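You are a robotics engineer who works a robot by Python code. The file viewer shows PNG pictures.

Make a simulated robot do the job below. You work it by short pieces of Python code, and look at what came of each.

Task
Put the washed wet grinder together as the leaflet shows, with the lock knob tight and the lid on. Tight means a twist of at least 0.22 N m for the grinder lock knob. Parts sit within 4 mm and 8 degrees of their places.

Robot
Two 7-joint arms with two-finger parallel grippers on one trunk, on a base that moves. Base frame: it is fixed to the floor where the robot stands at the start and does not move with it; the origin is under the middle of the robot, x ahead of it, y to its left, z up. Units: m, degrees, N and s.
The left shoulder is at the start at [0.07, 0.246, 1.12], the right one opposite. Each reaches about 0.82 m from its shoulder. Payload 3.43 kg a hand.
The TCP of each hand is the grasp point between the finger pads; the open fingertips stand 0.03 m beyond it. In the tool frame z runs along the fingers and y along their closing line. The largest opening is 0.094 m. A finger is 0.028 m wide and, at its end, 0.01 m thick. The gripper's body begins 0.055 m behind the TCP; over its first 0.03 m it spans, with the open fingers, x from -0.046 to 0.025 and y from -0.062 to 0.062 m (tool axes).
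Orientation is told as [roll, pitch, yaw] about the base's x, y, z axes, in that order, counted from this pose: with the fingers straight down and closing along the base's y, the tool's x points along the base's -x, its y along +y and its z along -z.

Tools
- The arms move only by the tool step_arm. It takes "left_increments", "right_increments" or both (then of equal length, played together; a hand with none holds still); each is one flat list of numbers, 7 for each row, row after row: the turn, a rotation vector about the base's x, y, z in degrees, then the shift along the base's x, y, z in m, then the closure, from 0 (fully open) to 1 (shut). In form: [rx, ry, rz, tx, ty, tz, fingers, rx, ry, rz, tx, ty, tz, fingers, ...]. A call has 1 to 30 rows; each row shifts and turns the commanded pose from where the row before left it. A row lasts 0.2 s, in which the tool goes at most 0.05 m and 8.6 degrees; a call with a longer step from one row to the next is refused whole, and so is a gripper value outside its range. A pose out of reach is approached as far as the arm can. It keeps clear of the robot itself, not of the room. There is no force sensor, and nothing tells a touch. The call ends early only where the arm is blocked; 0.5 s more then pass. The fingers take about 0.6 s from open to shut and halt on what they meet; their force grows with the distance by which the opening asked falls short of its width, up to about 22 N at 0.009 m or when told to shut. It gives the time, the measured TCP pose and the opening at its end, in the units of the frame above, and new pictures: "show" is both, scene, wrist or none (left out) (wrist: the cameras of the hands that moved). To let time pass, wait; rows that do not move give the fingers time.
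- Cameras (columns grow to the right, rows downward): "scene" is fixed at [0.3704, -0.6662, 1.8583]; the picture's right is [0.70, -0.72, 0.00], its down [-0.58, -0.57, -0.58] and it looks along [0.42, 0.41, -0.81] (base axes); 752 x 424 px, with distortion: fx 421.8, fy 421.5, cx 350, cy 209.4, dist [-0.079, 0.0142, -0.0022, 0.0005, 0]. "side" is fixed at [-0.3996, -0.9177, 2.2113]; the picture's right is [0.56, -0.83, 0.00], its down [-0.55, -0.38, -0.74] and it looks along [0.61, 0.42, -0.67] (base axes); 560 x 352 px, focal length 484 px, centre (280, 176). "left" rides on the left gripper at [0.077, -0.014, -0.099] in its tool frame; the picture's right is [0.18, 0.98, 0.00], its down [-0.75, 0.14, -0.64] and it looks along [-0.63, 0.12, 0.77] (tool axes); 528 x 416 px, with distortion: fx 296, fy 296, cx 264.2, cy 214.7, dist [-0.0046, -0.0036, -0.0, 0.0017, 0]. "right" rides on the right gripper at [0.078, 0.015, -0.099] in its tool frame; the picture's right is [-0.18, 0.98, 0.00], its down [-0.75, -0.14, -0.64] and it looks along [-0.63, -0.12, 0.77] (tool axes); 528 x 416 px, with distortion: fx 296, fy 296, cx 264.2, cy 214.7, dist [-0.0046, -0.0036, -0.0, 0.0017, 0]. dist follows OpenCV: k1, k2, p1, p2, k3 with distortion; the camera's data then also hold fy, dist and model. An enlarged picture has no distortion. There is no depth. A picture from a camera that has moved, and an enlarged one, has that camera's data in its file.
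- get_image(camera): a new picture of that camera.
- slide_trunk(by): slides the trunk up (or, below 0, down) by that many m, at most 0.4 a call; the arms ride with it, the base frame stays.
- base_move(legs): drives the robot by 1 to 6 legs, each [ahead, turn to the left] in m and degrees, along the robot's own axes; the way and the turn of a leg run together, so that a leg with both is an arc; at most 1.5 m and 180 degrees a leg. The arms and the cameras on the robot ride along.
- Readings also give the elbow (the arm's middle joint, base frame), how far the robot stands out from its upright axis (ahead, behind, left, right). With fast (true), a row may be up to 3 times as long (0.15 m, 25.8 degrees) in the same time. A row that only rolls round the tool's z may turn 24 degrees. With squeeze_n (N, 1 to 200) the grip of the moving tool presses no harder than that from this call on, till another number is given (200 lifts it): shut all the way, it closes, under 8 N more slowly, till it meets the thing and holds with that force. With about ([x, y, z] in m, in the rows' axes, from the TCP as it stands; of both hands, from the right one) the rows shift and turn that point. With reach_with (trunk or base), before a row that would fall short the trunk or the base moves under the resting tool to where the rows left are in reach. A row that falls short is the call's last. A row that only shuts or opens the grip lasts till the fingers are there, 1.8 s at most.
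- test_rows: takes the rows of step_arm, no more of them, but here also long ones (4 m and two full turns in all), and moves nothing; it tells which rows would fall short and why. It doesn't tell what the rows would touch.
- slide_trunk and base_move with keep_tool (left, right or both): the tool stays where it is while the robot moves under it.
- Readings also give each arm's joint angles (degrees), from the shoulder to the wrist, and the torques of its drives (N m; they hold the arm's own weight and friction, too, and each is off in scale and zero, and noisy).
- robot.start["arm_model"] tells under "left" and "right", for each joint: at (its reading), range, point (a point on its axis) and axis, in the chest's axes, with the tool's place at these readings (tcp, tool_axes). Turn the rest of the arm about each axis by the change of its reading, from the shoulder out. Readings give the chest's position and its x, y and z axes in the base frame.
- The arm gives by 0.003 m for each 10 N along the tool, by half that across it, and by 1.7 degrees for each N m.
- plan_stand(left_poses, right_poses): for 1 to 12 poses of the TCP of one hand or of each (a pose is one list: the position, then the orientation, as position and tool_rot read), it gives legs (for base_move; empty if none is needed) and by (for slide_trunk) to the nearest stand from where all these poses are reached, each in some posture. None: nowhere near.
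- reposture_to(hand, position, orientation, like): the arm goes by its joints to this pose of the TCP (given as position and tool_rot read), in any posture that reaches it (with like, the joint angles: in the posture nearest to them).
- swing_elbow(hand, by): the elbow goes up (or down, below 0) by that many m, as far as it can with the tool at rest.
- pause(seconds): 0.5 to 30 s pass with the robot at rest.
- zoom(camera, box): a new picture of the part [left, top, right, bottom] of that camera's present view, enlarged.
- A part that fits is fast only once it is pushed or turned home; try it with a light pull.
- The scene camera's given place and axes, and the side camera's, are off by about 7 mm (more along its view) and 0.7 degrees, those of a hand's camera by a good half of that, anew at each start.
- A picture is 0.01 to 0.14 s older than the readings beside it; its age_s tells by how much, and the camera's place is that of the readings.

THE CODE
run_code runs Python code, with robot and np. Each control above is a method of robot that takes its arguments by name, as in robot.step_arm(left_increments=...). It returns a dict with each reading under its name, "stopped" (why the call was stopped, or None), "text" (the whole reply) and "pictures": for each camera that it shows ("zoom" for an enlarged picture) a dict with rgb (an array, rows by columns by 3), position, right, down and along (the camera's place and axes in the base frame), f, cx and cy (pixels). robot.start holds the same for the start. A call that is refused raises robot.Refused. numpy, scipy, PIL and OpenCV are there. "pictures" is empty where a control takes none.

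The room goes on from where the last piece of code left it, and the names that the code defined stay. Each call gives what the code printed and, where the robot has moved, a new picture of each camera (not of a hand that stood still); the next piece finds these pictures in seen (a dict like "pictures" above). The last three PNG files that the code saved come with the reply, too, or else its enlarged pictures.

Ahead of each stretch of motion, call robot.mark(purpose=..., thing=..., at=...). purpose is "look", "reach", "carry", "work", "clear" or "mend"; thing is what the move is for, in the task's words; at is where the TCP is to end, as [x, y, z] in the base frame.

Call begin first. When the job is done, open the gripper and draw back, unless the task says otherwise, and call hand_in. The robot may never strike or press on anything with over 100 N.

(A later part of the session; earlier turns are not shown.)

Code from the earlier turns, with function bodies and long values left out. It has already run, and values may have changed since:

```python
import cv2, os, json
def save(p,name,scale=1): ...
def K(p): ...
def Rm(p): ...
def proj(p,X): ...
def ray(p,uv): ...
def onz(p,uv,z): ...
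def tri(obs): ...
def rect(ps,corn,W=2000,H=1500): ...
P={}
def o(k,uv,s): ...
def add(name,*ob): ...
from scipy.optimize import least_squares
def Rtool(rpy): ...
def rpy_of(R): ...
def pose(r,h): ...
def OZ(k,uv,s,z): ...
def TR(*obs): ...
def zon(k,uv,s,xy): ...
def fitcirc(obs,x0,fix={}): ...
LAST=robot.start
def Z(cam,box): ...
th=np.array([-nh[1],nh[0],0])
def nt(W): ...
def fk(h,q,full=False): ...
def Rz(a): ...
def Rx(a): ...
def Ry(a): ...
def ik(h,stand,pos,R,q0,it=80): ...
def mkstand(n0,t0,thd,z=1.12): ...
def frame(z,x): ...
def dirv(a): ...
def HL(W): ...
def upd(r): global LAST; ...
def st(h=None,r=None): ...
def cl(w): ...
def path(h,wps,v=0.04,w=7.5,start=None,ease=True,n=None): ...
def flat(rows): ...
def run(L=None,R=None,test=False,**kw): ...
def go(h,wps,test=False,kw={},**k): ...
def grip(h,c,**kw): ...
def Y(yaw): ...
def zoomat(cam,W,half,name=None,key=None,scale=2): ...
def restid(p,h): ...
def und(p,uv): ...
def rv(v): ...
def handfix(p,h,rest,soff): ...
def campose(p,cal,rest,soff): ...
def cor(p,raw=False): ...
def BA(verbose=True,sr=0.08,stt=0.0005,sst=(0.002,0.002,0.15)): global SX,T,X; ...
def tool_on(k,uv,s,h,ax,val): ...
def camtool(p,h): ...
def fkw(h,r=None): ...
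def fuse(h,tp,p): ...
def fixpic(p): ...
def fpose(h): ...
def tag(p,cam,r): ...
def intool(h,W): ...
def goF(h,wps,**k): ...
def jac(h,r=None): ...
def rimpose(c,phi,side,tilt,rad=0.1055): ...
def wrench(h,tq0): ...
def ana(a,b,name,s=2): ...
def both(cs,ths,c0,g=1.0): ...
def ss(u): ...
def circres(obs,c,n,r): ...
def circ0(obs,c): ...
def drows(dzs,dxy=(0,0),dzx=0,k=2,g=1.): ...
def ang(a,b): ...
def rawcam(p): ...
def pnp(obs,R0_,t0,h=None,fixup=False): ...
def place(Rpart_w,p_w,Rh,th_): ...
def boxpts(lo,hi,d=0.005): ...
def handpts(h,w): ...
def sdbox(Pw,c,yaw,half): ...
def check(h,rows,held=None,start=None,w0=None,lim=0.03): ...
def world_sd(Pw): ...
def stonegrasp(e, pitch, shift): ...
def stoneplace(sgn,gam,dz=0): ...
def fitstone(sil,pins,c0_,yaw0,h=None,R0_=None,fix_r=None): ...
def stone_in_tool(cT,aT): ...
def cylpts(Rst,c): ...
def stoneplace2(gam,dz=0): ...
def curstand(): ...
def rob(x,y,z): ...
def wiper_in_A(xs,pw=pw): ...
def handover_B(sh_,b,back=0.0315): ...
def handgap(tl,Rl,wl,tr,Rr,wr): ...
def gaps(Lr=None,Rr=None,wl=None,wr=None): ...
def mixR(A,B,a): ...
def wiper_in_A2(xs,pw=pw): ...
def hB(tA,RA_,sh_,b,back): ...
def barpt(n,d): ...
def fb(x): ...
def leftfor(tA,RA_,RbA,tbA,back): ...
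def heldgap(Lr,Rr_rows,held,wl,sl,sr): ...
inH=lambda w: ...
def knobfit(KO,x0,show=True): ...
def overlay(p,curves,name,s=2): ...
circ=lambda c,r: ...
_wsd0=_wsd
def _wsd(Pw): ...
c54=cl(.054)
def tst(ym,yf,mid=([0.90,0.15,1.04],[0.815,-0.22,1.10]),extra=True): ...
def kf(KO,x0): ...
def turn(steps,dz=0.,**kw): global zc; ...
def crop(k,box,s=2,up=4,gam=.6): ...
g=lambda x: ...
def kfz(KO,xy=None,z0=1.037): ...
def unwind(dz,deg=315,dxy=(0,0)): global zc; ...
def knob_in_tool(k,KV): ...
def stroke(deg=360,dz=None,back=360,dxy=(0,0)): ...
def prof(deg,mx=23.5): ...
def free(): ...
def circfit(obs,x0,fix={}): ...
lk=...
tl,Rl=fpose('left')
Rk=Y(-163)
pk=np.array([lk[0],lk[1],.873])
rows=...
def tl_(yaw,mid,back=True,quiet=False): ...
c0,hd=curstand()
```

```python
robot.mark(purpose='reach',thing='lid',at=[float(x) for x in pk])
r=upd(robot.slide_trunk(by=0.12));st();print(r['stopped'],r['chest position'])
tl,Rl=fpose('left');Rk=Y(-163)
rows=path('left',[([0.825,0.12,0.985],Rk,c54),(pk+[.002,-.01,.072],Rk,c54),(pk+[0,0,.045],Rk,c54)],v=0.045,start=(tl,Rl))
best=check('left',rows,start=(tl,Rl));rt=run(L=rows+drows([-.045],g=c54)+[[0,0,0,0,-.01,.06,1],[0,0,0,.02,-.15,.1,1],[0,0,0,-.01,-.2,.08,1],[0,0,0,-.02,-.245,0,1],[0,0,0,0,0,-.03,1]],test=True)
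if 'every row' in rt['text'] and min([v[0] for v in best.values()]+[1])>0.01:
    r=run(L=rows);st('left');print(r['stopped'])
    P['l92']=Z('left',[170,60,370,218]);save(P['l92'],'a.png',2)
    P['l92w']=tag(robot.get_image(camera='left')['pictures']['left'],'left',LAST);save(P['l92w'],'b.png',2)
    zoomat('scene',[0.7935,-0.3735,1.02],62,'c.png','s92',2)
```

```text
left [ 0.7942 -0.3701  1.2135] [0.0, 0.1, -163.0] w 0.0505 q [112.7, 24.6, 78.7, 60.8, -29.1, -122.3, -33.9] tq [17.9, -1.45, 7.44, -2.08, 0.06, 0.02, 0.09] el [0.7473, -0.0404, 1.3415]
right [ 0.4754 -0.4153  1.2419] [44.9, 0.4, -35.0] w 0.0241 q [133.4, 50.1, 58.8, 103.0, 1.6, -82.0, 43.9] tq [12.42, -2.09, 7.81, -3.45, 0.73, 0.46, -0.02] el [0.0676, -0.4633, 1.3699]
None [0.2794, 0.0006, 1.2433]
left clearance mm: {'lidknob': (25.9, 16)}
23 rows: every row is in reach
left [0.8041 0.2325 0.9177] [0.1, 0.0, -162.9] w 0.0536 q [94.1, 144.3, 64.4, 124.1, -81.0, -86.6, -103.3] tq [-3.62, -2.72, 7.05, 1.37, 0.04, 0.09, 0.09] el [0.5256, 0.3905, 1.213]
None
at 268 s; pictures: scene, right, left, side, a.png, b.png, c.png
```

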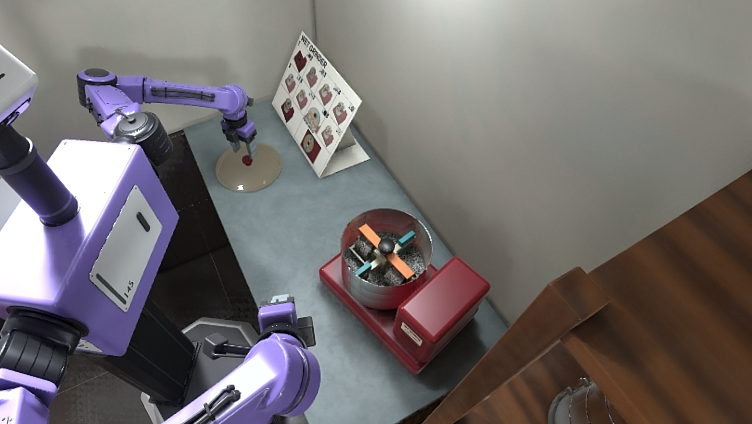

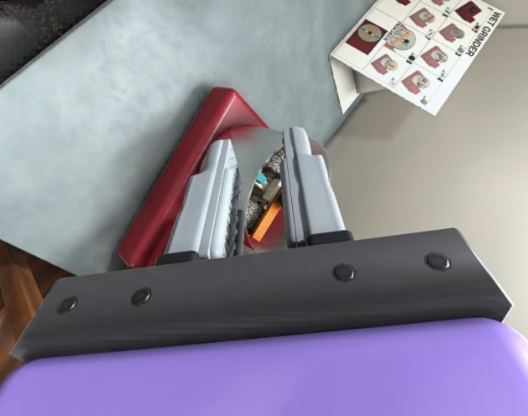

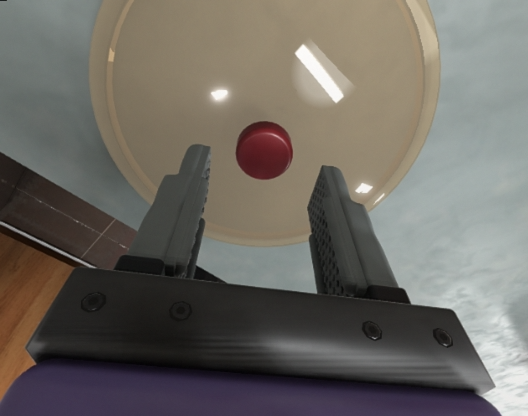

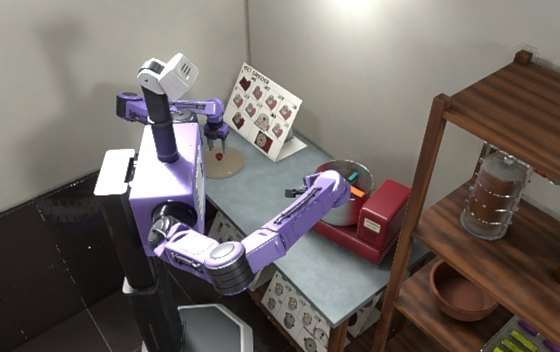

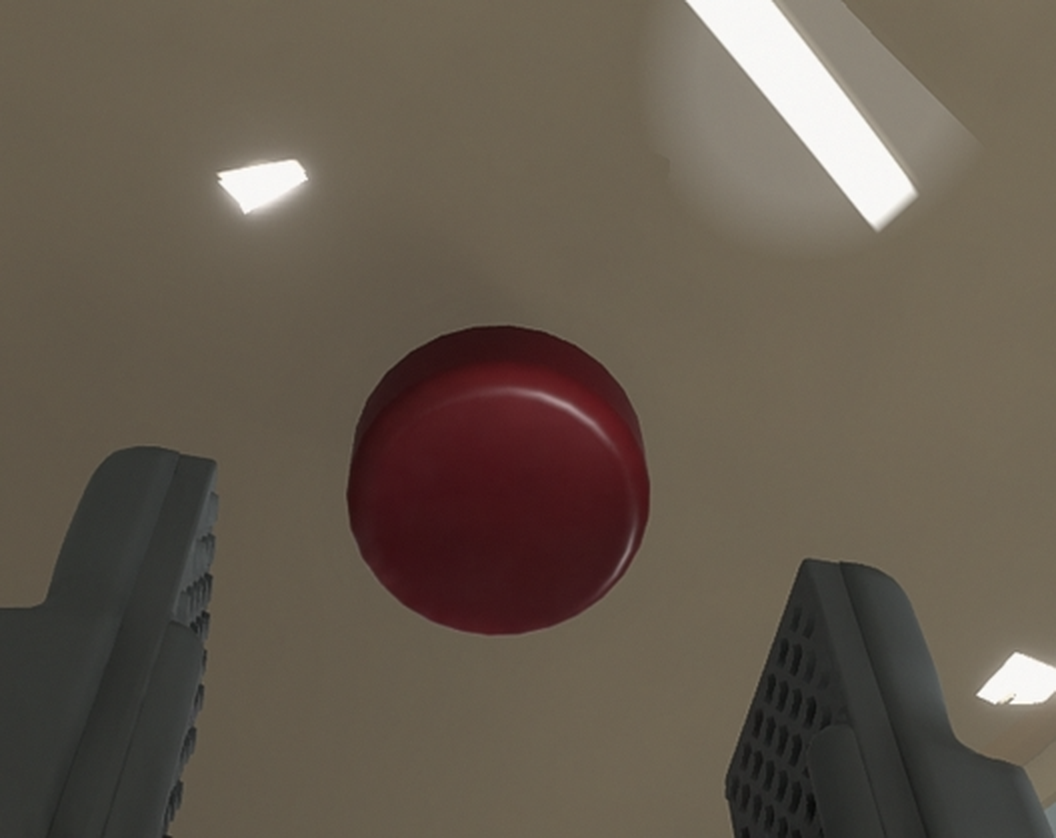

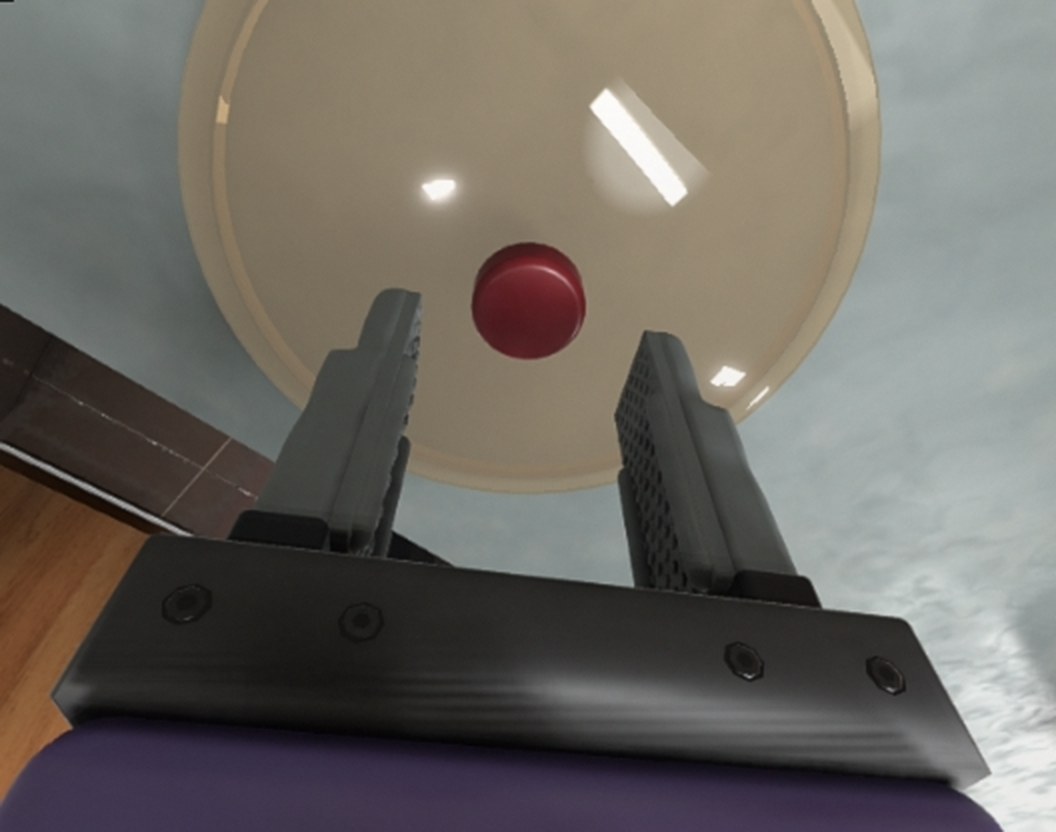

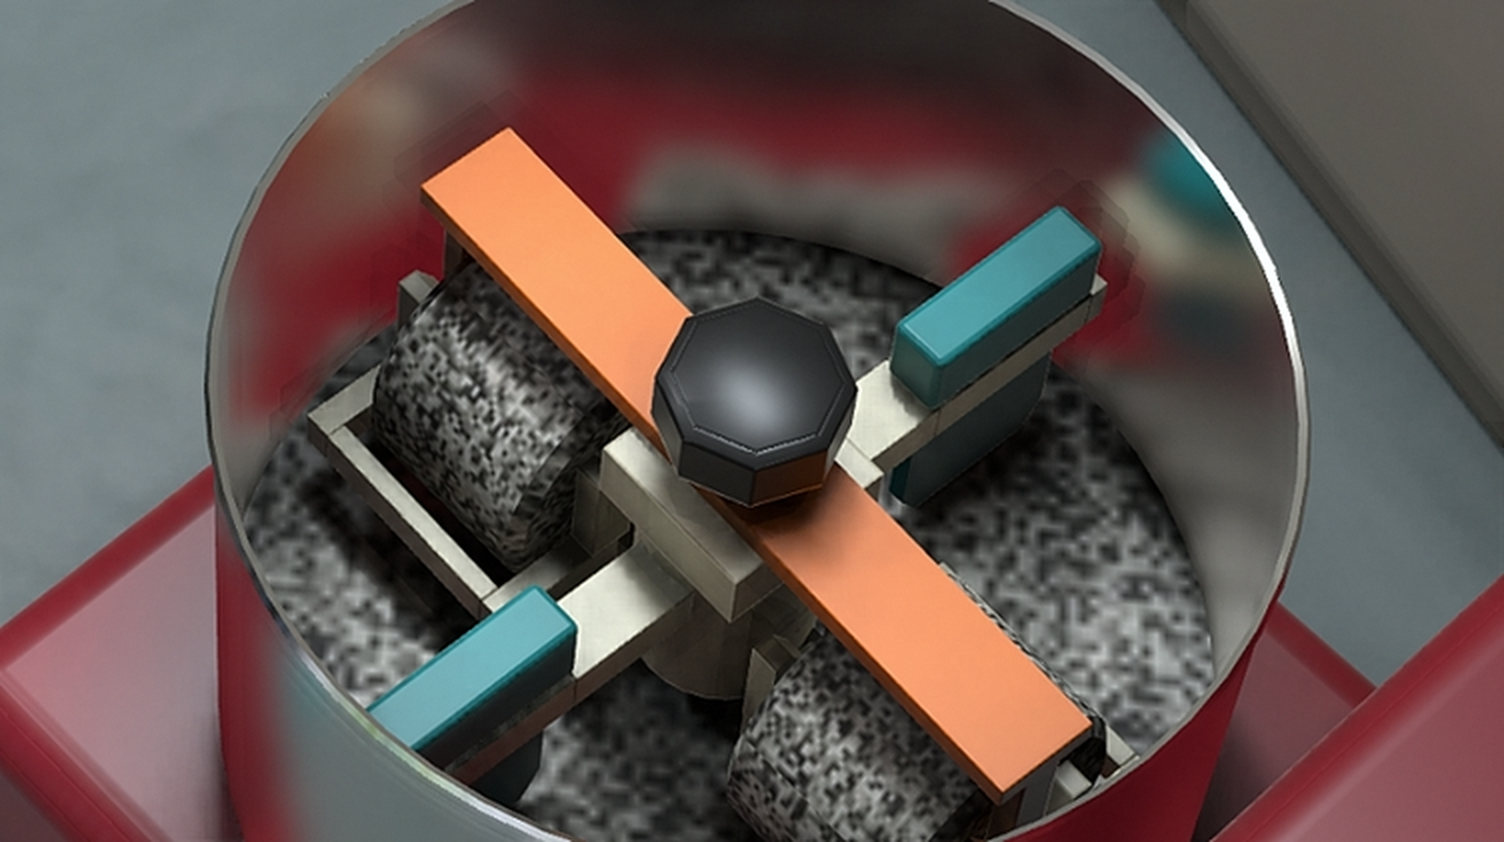

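```python
def circtool(k,L,z,r=None):
    V=np.array([tool_on(k,uv,2,'left',2,z)[:2] for uv in L])
    s=least_squares(lambda x:np.linalg.norm(V-x[:2],axis=1)-(r or x[2]),[0,0,np.linalg.norm(V,axis=1).mean()]);print(k,z,s.x.round(2),np.abs(s.fun).max().round(2));return s.x
tl,Rl=fpose('left');print(tl,rpy_of(Rl))
def edgepts(k,mask,c,angs):
    H,W=mask.shape;out=[]
    for a in np.radians(angs):
        rr=np.arange(0,600,.25);u=c[0]+rr*np.cos(a);v=c[1]+rr*np.sin(a);ok=(u>0)&(u<W-1)&(v>0)&(v<H-1);u,v=u[ok],v[ok]
        m=cv2.remap(mask.astype(np.float32),u.astype(np.float32)[None],v.astype(np.float32)[None],cv2.INTER_LINEAR)[0]
        i=np.where(m>.5)[0]
        if len(i) and i[-1]<len(m)-3: out.append((u[i[-1]]*2+.5,v[i[-1]]*2+.5))
    return out
im=np.asarray(P['l92']['rgb']).astype(float);m=(im[...,0]>1.6*im[...,1]+3)
far=edgepts('l92',m,(249,240),np.arange(10,171,10));near=edgepts('l92',m,(249,240),np.arange(215,326,10))
zt=(tl[2]-.8608)*1000
c1=circtool('l92',far,zt);c2=circtool('l92',near,zt+9)
c3=circtool('l92w',[(178,140),(881,140),(520,493),(205,2),(855,2),(240,335),(820,340),(730,425)],(tl[2]-.8272)*1000)
print(intool('left',[.8056,.2314,.8608]))
```

```text
[0.8046 0.2329 0.9182] [   0.076     0.0596 -162.8852]
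l92 57.36902329920402 [-1.26  0.71 16.59] 0.2
l92 66.36902329920402 [-0.53  0.69 16.52] 0.16
l92w 90.96902329920398 [ -0.18   0.69 111.3 ] 1.29
[ 0.447   1.6978 57.3718]
at 268 s; pictures: none, as the robot has not moved
```

```python
dxy=(Rl@np.array([-.0004,.0007,0]))[:2]
rows=drows([-.010,-.016,-.011,-.006,-.003],dxy=dxy,g=cl(.050))
r=run(L=rows);print(r['stopped'],fpose('left')[0])
P['l93a']=Z('left',[170,100,370,258])
grip('left',1.0,squeeze_n=20)
P['l93']=tag(robot.get_image(camera='left')['pictures']['left'],'left',LAST);P['l93z']=Z('left',[170,100,370,258]);t93=fpose('left');print(t93[0],rpy_of(t93[1]))
pfl=np.array([.7936,-.3734,1.081])
robot.mark(purpose='carry',thing='lid',at=[float(x) for x in pfl])
if .030<LAST['left_width']<.036:
    run(L=drows([.003,.006,.008]));st('left')
P['l94']=tag(robot.get_image(camera='left')['pictures']['left'],'left',LAST);ana('l93','l94','a.png')
P['l94z']=Z('left',[170,100,370,258]);ana('l93z','l94z','b.png')
zoomat('scene',[0.806,0.231,0.86],45,'c.png','s94',2)
```

```text
None [0.805  0.2294 0.8709]
left [0.8051 0.2284 0.8709] [0.0, 0.0, -162.9] w 0.0328 q [86.2, 136.5, 59.3, 120.4, -86.3, -70.7, -104.7] tq [-3.87, 0.04, 7.11, 1.31, 0.07, 0.02, 0.03] el [0.5619, 0.3852, 1.2347]
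[0.8049 0.2294 0.8707] [  -0.014     0.091  -162.9329]
left [0.8056 0.2291 0.8894] [0.1, 0.0, -162.9] w 0.0328 q [84.4, 138.1, 62.9, 122.3, -83.6, -72.8, -104.8] tq [-4.2, 0.12, 7.76, 1.52, 0.25, -0.09, 0.13] el [0.5557, 0.3835, 1.243]
at 271 s; pictures: scene, left, side, a.png, b.png, c.png
```

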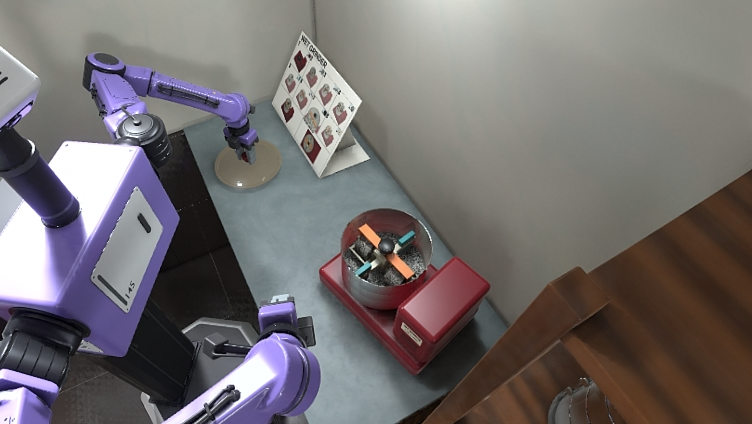

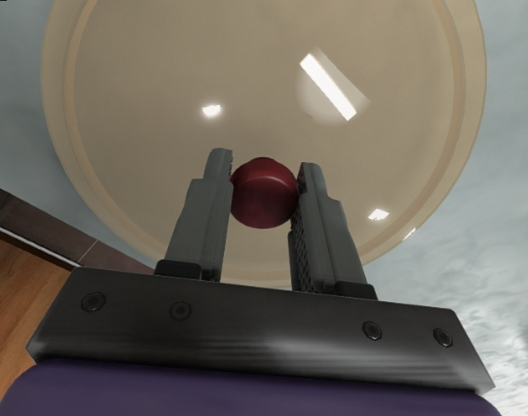

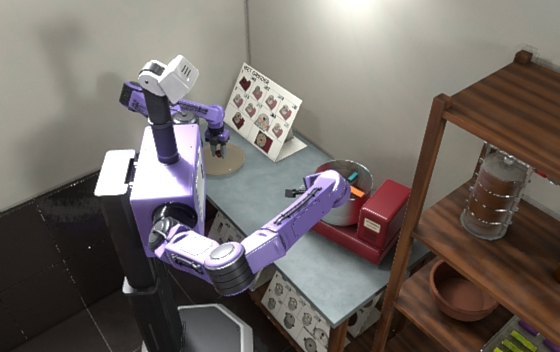

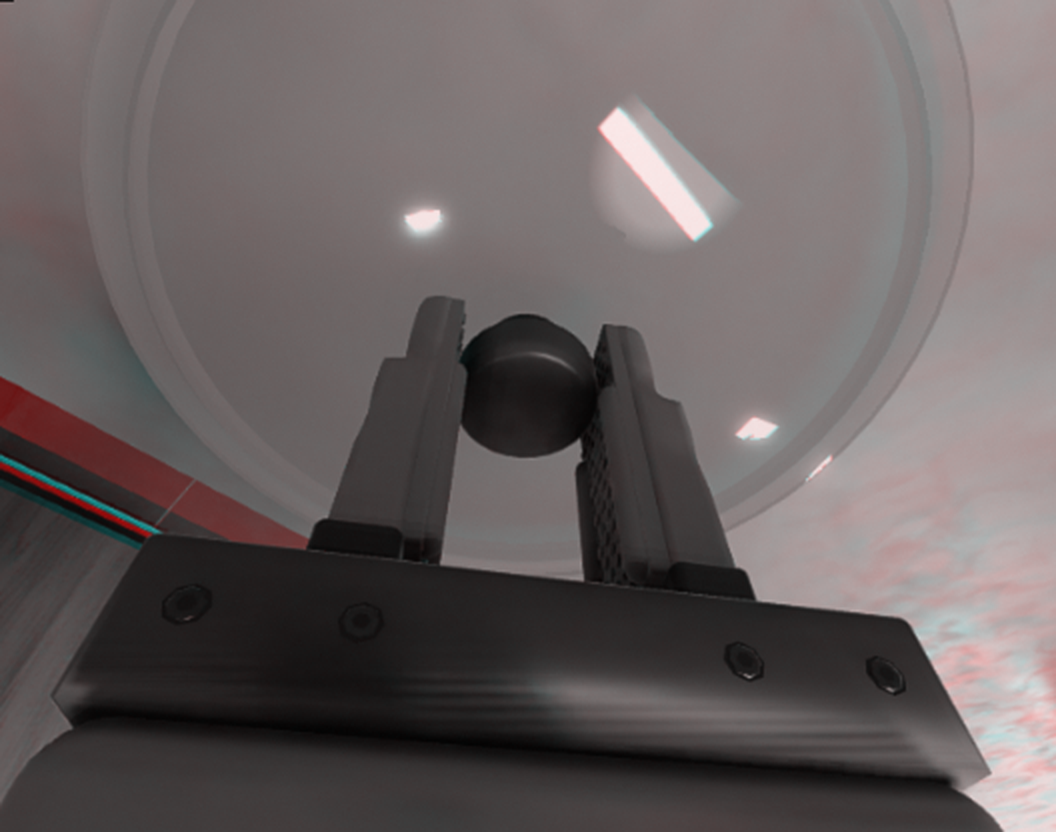

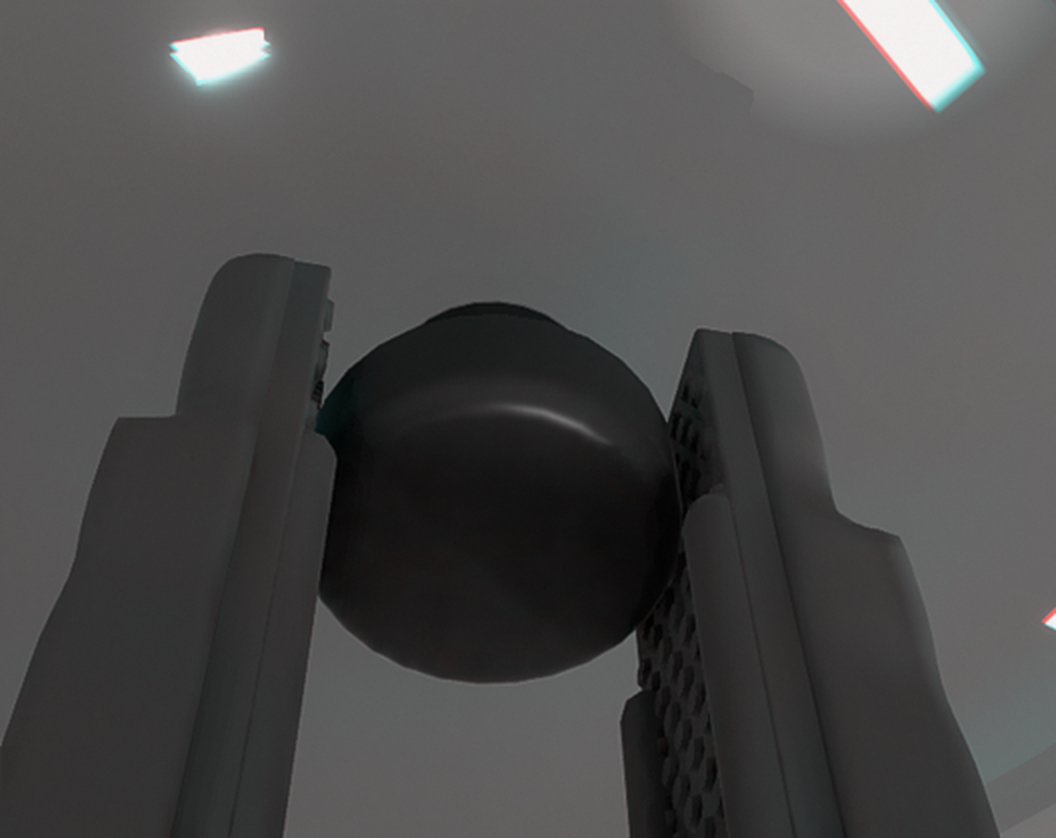

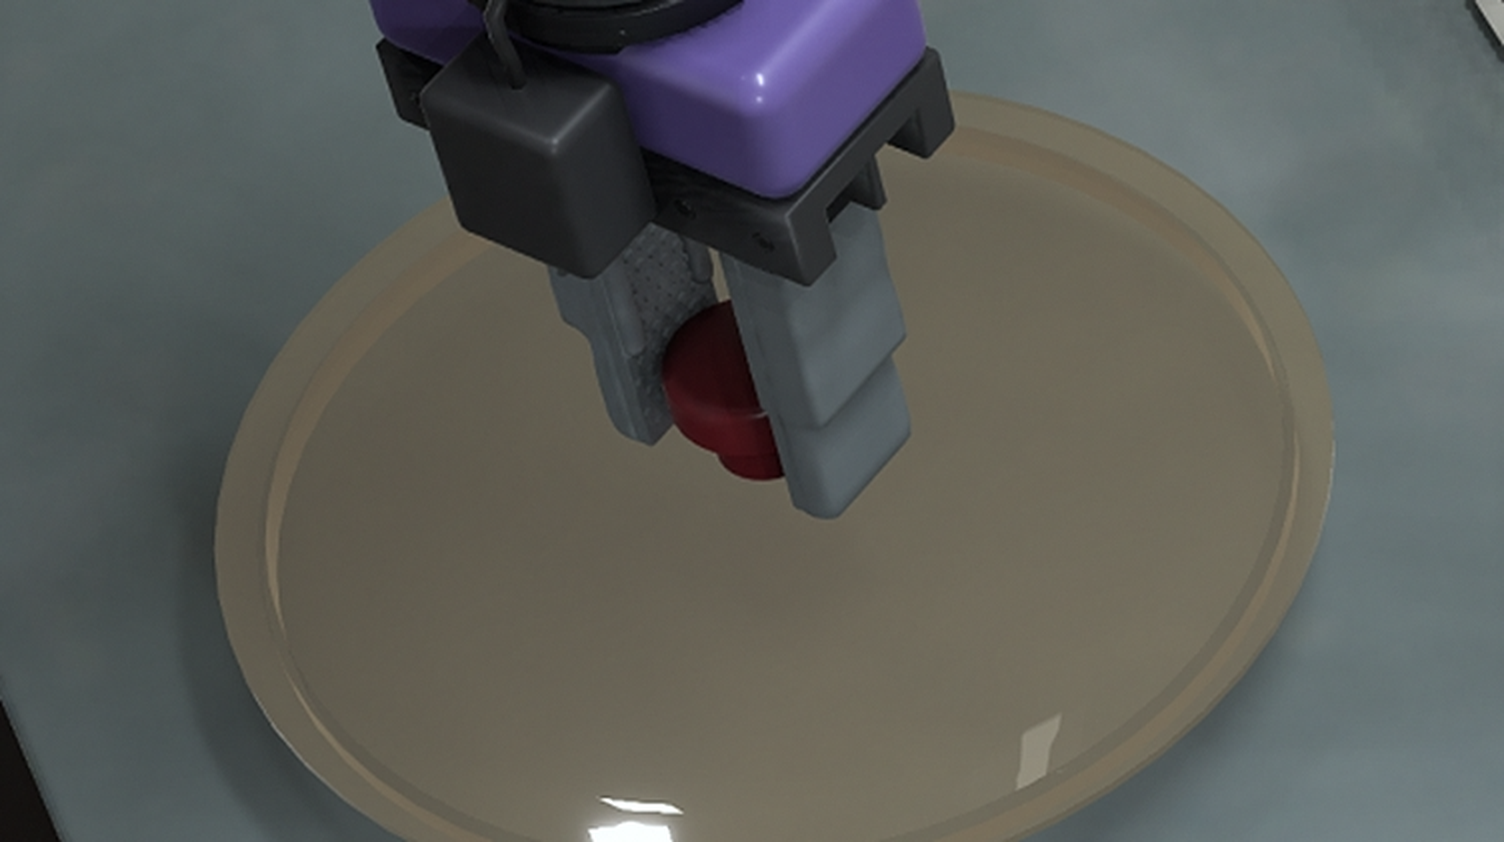

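```python
LE=[(81,155),(973,155),(99,2),(951,2),(130,335),(230,477),(900,385),(790,492),(500,571)]
c3=circtool('l94',LE,43.5)
im=np.asarray(P['l94z']['rgb']).astype(float);m=(im[...,0]>1.6*im[...,1]+3)
c1=circtool('l94z',edgepts('l94z',m,(249,260),np.arange(40,141,10)),11.,r=16.7)
aa=np.linspace(0,2*np.pi,90)
LID=np.vstack([np.c_[r_*np.cos(aa),r_*np.sin(aa),np.full(90,z_)] for r_,z_ in((.111,.0435),(.103,.0507),(.1,.044),(.06,.039),(.02,.036))])+[c3[0]/1000,c3[1]/1000,0]
tl,Rl=fpose('left');Rf=Y(-163)
hv=np.array([.7936,-.3734,1.096])-Rf@np.array([c3[0]/1000,c3[1]/1000,0]);print(hv)
rows=path('left',[([0.812,0.205,0.95],Rf,None),([0.825,0.04,1.07],Rf,None),([0.812,-0.14,1.118],Rf,None),([hv[0]+.001,hv[1]+.012,1.112],Rf,None),(hv,Rf,None)],v=0.036,start=(tl,Rl))
_wsd=lambda Pw:{**_wsd0(Pw),'wall':1.78-Pw@th,'knob':sdbox(Pw,[.7935,-.3735,1.024],0,(.02,.02,.0135))}
best=check('left',rows,held=LID,start=(tl,Rl),w0=.033);rt=run(L=rows+drows([-.02]),test=True)
if 'every row' in rt['text'] and min([v[0] for v in best.values()]+[1])>0.007:
    r=run(L=rows);st('left');print(r['stopped'])
    P['l95']=tag(robot.get_image(camera='left')['pictures']['left'],'left',LAST);ana('l94','l95','d.png');save(P['l95'],'a.png',2)
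    zoomat('scene',[0.7935,-0.3735,1.03],75,'b.png','s95',2)
    zoomat('right',[0.7935,-0.3735,1.04],110,'c.png','r95',2)
```

```text
l94 43.5 [  1.3   -0.81 111.29] 3.61
l94z 11.0 [-0.43 -1.34 16.69] 2.56
[ 0.7926 -0.3746  1.096 ]
left clearance mm: {'held-table': (26.3, 0), 'held-knob': (22.5, 20), 'held-drum': (11.5, 20), 'held-housing': (16.6, 20), 'knob': (28.5, 20)}
22 rows: every row is in reach
left [ 0.7938 -0.3753  1.096 ] [0.1, 0.0, -162.9] w 0.0328 q [81.3, 25.7, 113.5, 67.8, -56.4, -132.6, -24.4] tq [19.42, -1.05, 8.13, 2.41, 0.06, 0.06, 0.05] el [0.7641, -0.0495, 1.2033]
None
at 275 s; pictures: scene, left, side, a.png, b.png, c.png
```

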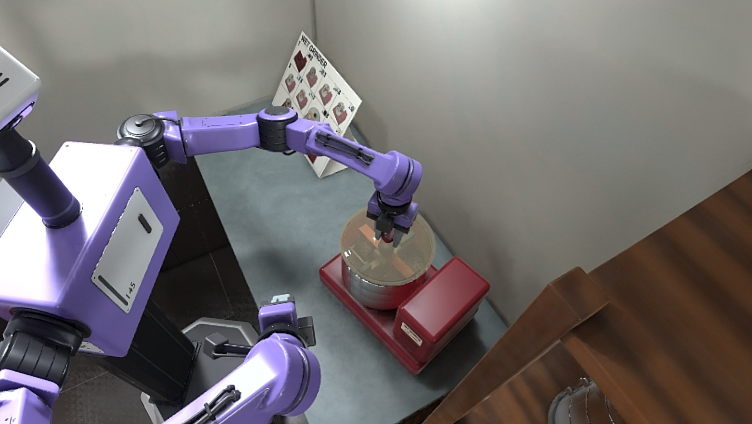

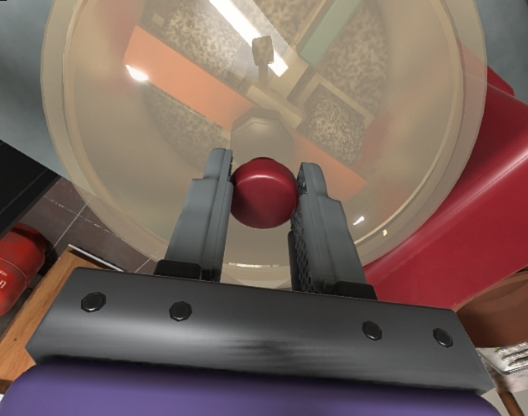

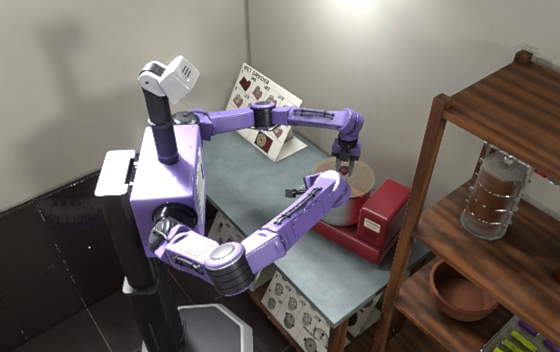

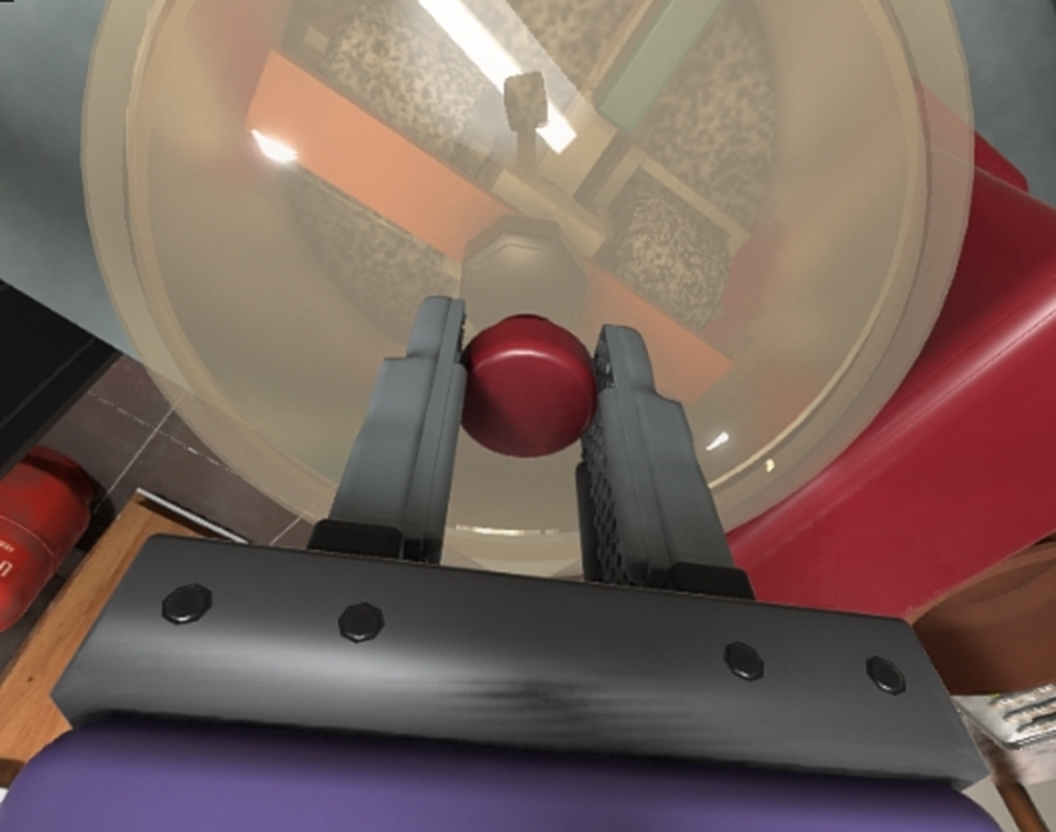

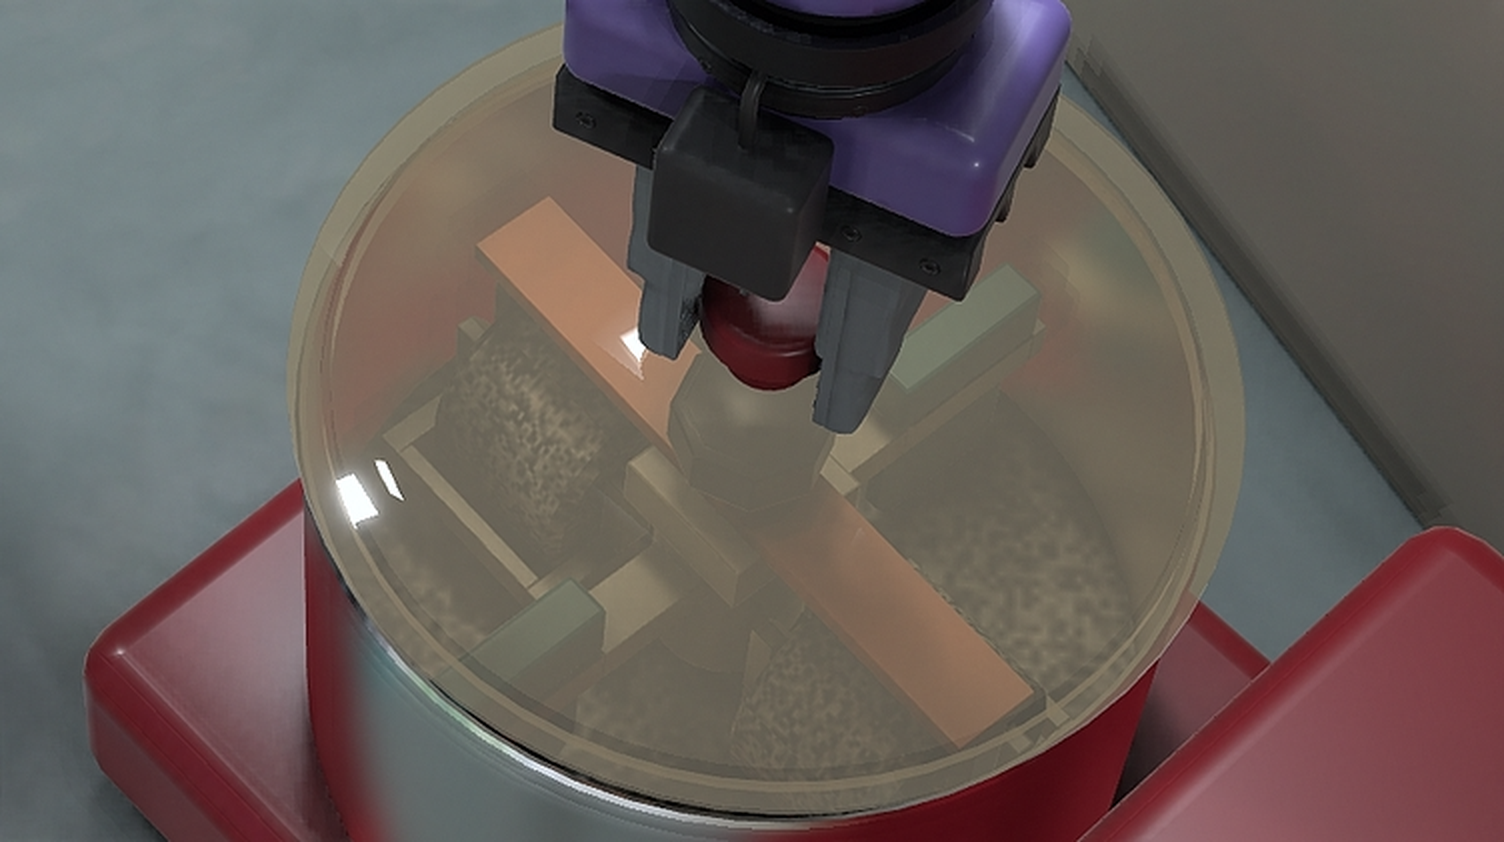

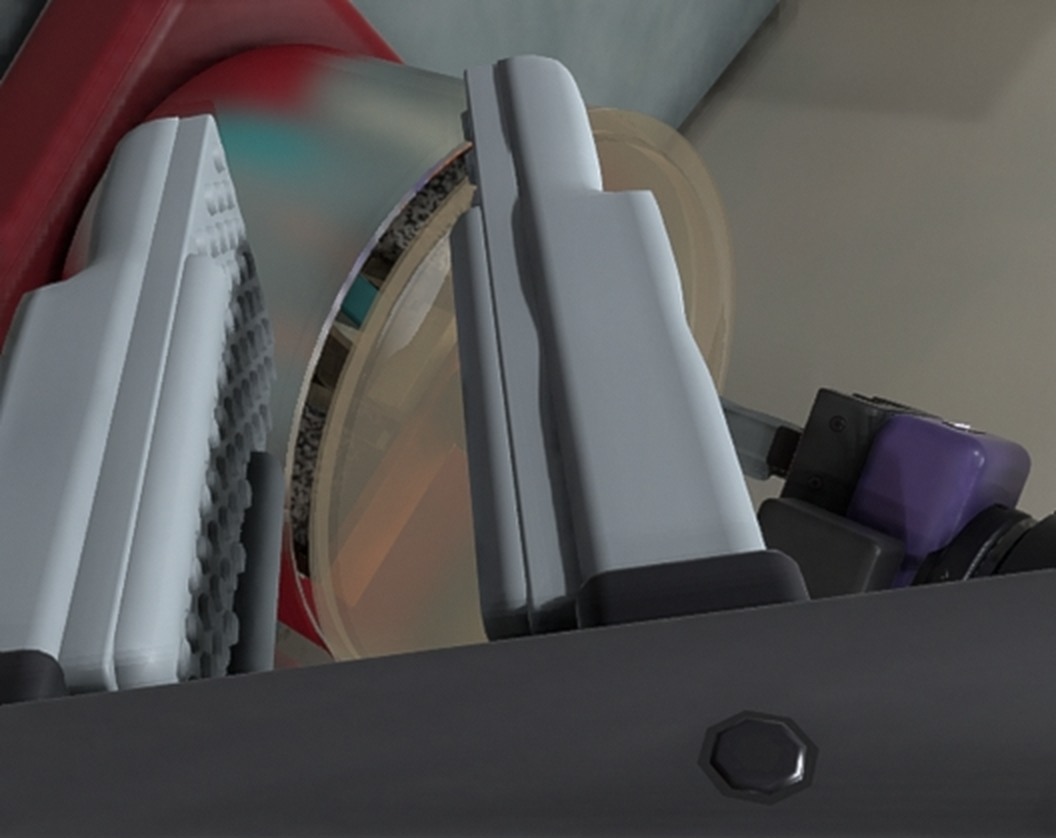

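```python
P['l95a']=Z('left',[20,0,200,142]);save(P['l95a'],'a.png',2)
P['l95b']=Z('left',[340,0,520,142]);save(P['l95b'],'b.png',2)
P['l95c']=Z('left',[160,95,400,295]);save(P['l95c'],'c.png',2)
tl,Rl=fpose('left');print(tl,rpy_of(Rl),P['l95c']['rgb'].shape)
circfit({'s95':[(287,395),(1246,430),(557,23),(365,157),(775,816),(480,733),(1140,681),(1160,182),(1210,583)]},[.7936,-.3734,1.0525,.111],{2:tl[2]-.0435})
```

```text
[ 0.7935 -0.3746  1.096 ] [   0.0459   -0.0084 -162.9052] (419, 528, 3)
[ 0.7922 -0.3758  1.0525  0.1111] 2.27 0.85
at 275 s; pictures: a.png, b.png, c.png
```

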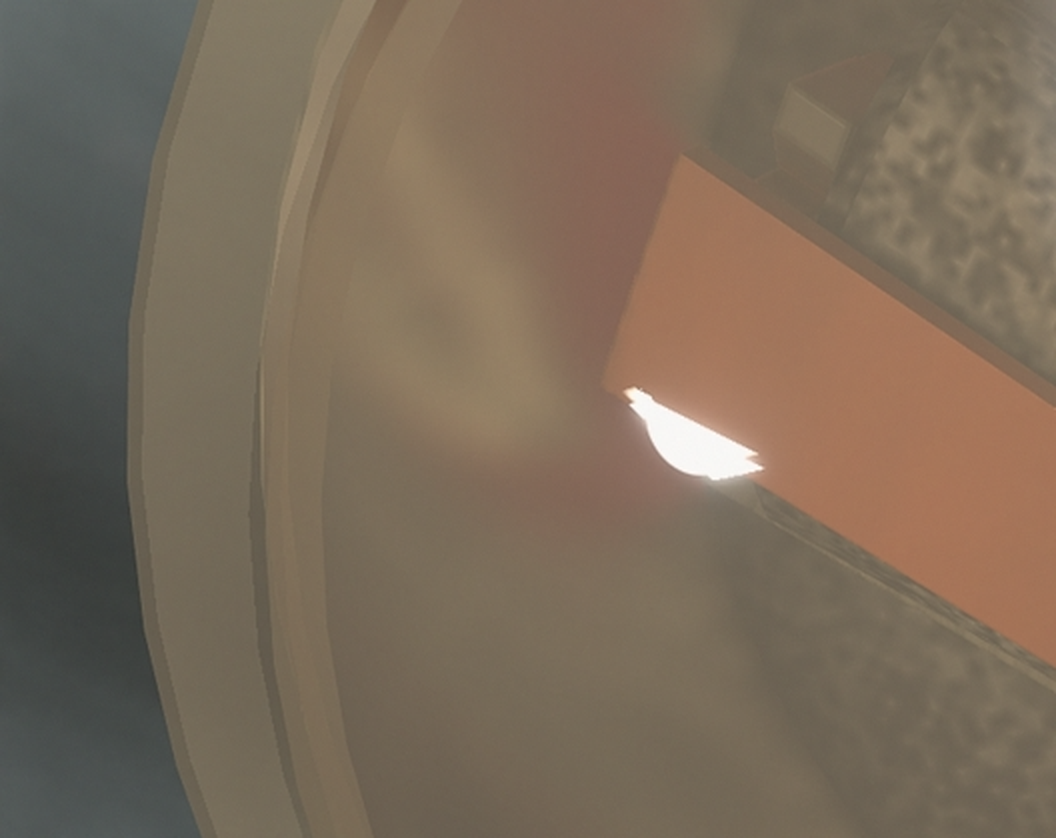

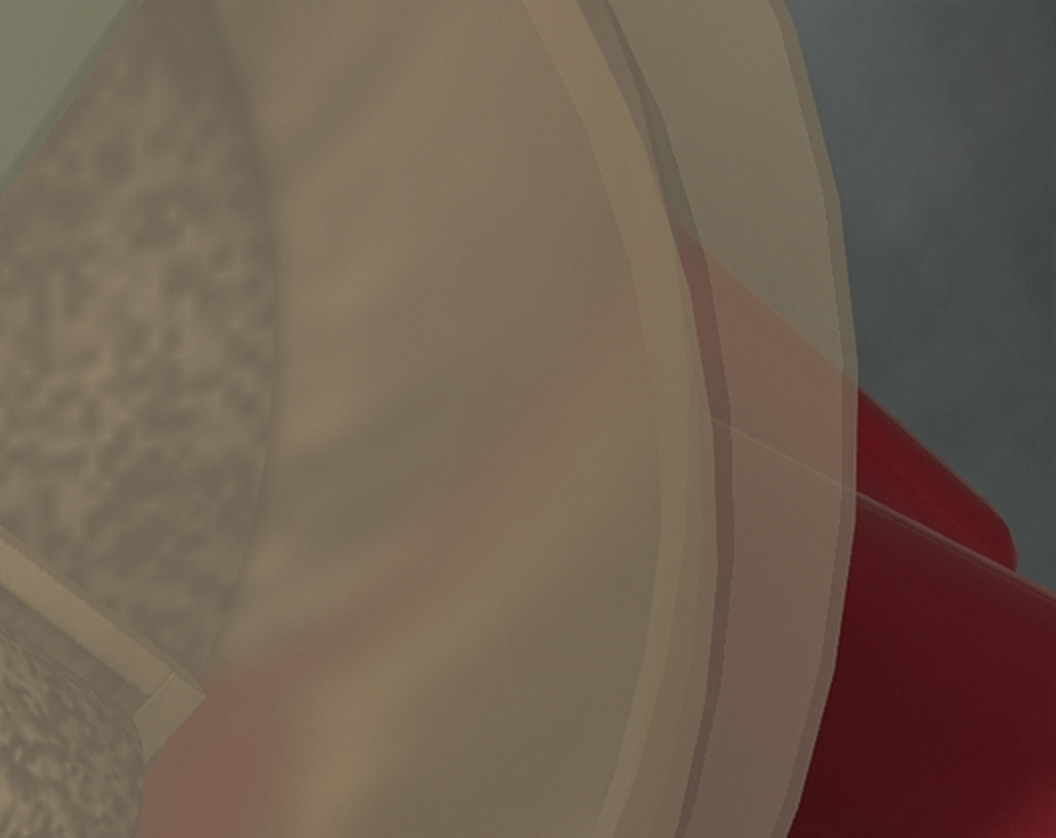

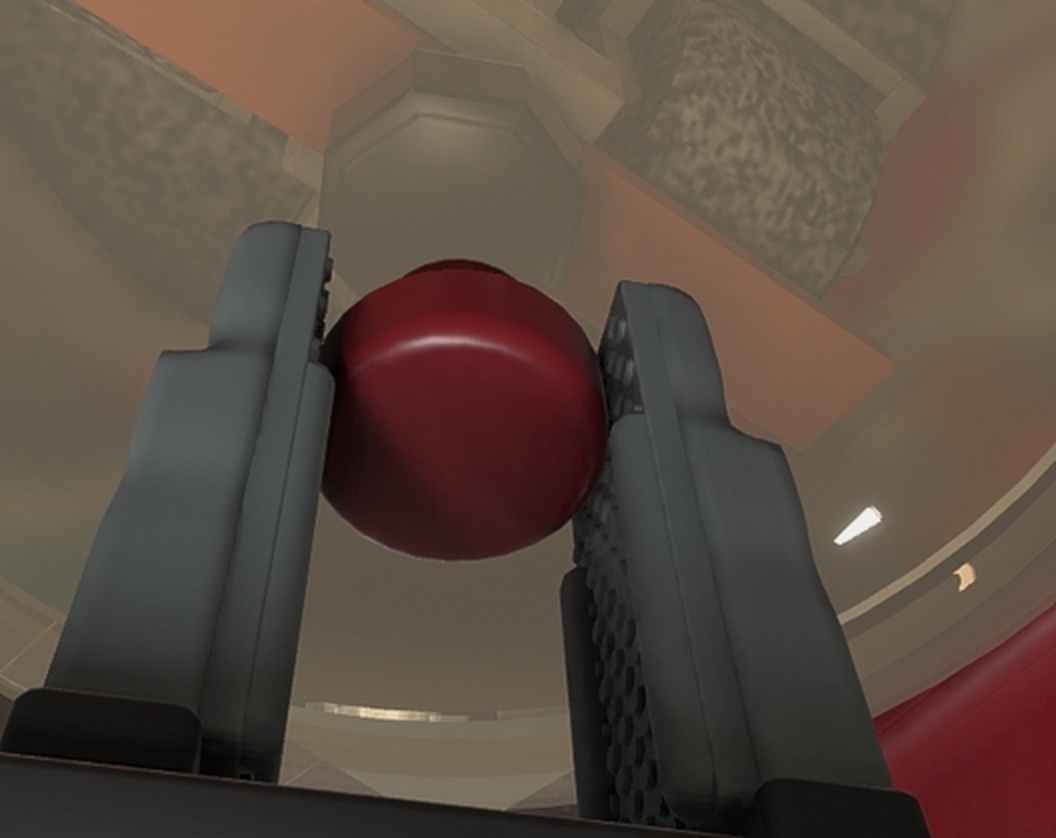

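```python
import inspect
print(fpose('left'))
print([k for k in P.keys() if '95' in k or '94' in k])
```

```text
(array([ 0.7935, -0.3746,  1.096 ]), array([[ 0.9558,  0.294 ,  0.0001],
       [ 0.294 , -0.9558, -0.0008],
       [-0.0001,  0.0008, -1.    ]]))
['l94', 'l94z', 's94', 'l95', 's95', 'r95', 'l95a', 'l95b', 'l95c']
at 275 s; pictures: none, as the robot has not moved
```

```python
t,R=fpose('left')
# lid edge in tool
lid=[tool_on('l95a',uv,2,'left',2,43.5) for uv in [(128,400),(196,2),(202,835)]]+[tool_on('l95b',uv,2,'left',2,43.5) for uv in [(858,430),(784,2),(789,835)]]
lid=np.array(lid);print(lid.round(1))
s=least_squares(lambda x:np.linalg.norm(lid[:,:2]-x[:2],axis=1)-x[2],[0,0,111]);print(s.x,s.fun)
zr=(t[2]-1.035)*1000
a=tool_on('l95a',(250,500),2,'left',2,zr);b=tool_on('l95b',(734,530),2,'left',2,zr);print(a,b,np.linalg.norm(a[:2]),np.linalg.norm(b[:2]))
circtool('l95c',[(411,89),(527,105),(586,186),(325,150),(563,283),(321,255)],(t[2]-1.034)*1000)
circtool('l95c',[(411,89),(527,105),(586,186),(325,150),(563,283),(321,255)],(t[2]-1.034)*1000,19.85)
print(intool('left',[0.7936,-0.3734,1.035]))
save(P['l95'],'a.png',2);save(P['l95a'],'b.png',2);save(P['l95b'],'c.png',2)
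```

```text
[[  31.4 -107.    43.5]
 [  58.8  -95.1   43.5]
 [  -6.3 -111.2   43.5]
 [  65.4   90.4   43.5]
 [  88.4   68.    43.5]
 [  34.1  106.4   43.5]]
[  0.173    0.0141 111.5064] [-0.0414  0.1826 -0.1019 -0.0618 -0.1244  0.1469]
[  18.2971 -110.0121   61.0112] [53.8896 97.7504 61.0112] 111.52330021752265 111.62089276633013
l95c 62.011159528591485 [ 1.52 -1.67 19.72] 0.22
l95c 62.011159528591485 [ 1.42 -1.67 20.24] 0.26
[ 0.4777 -1.1435 61.0102]
at 275 s; pictures: a.png, b.png, c.png
```

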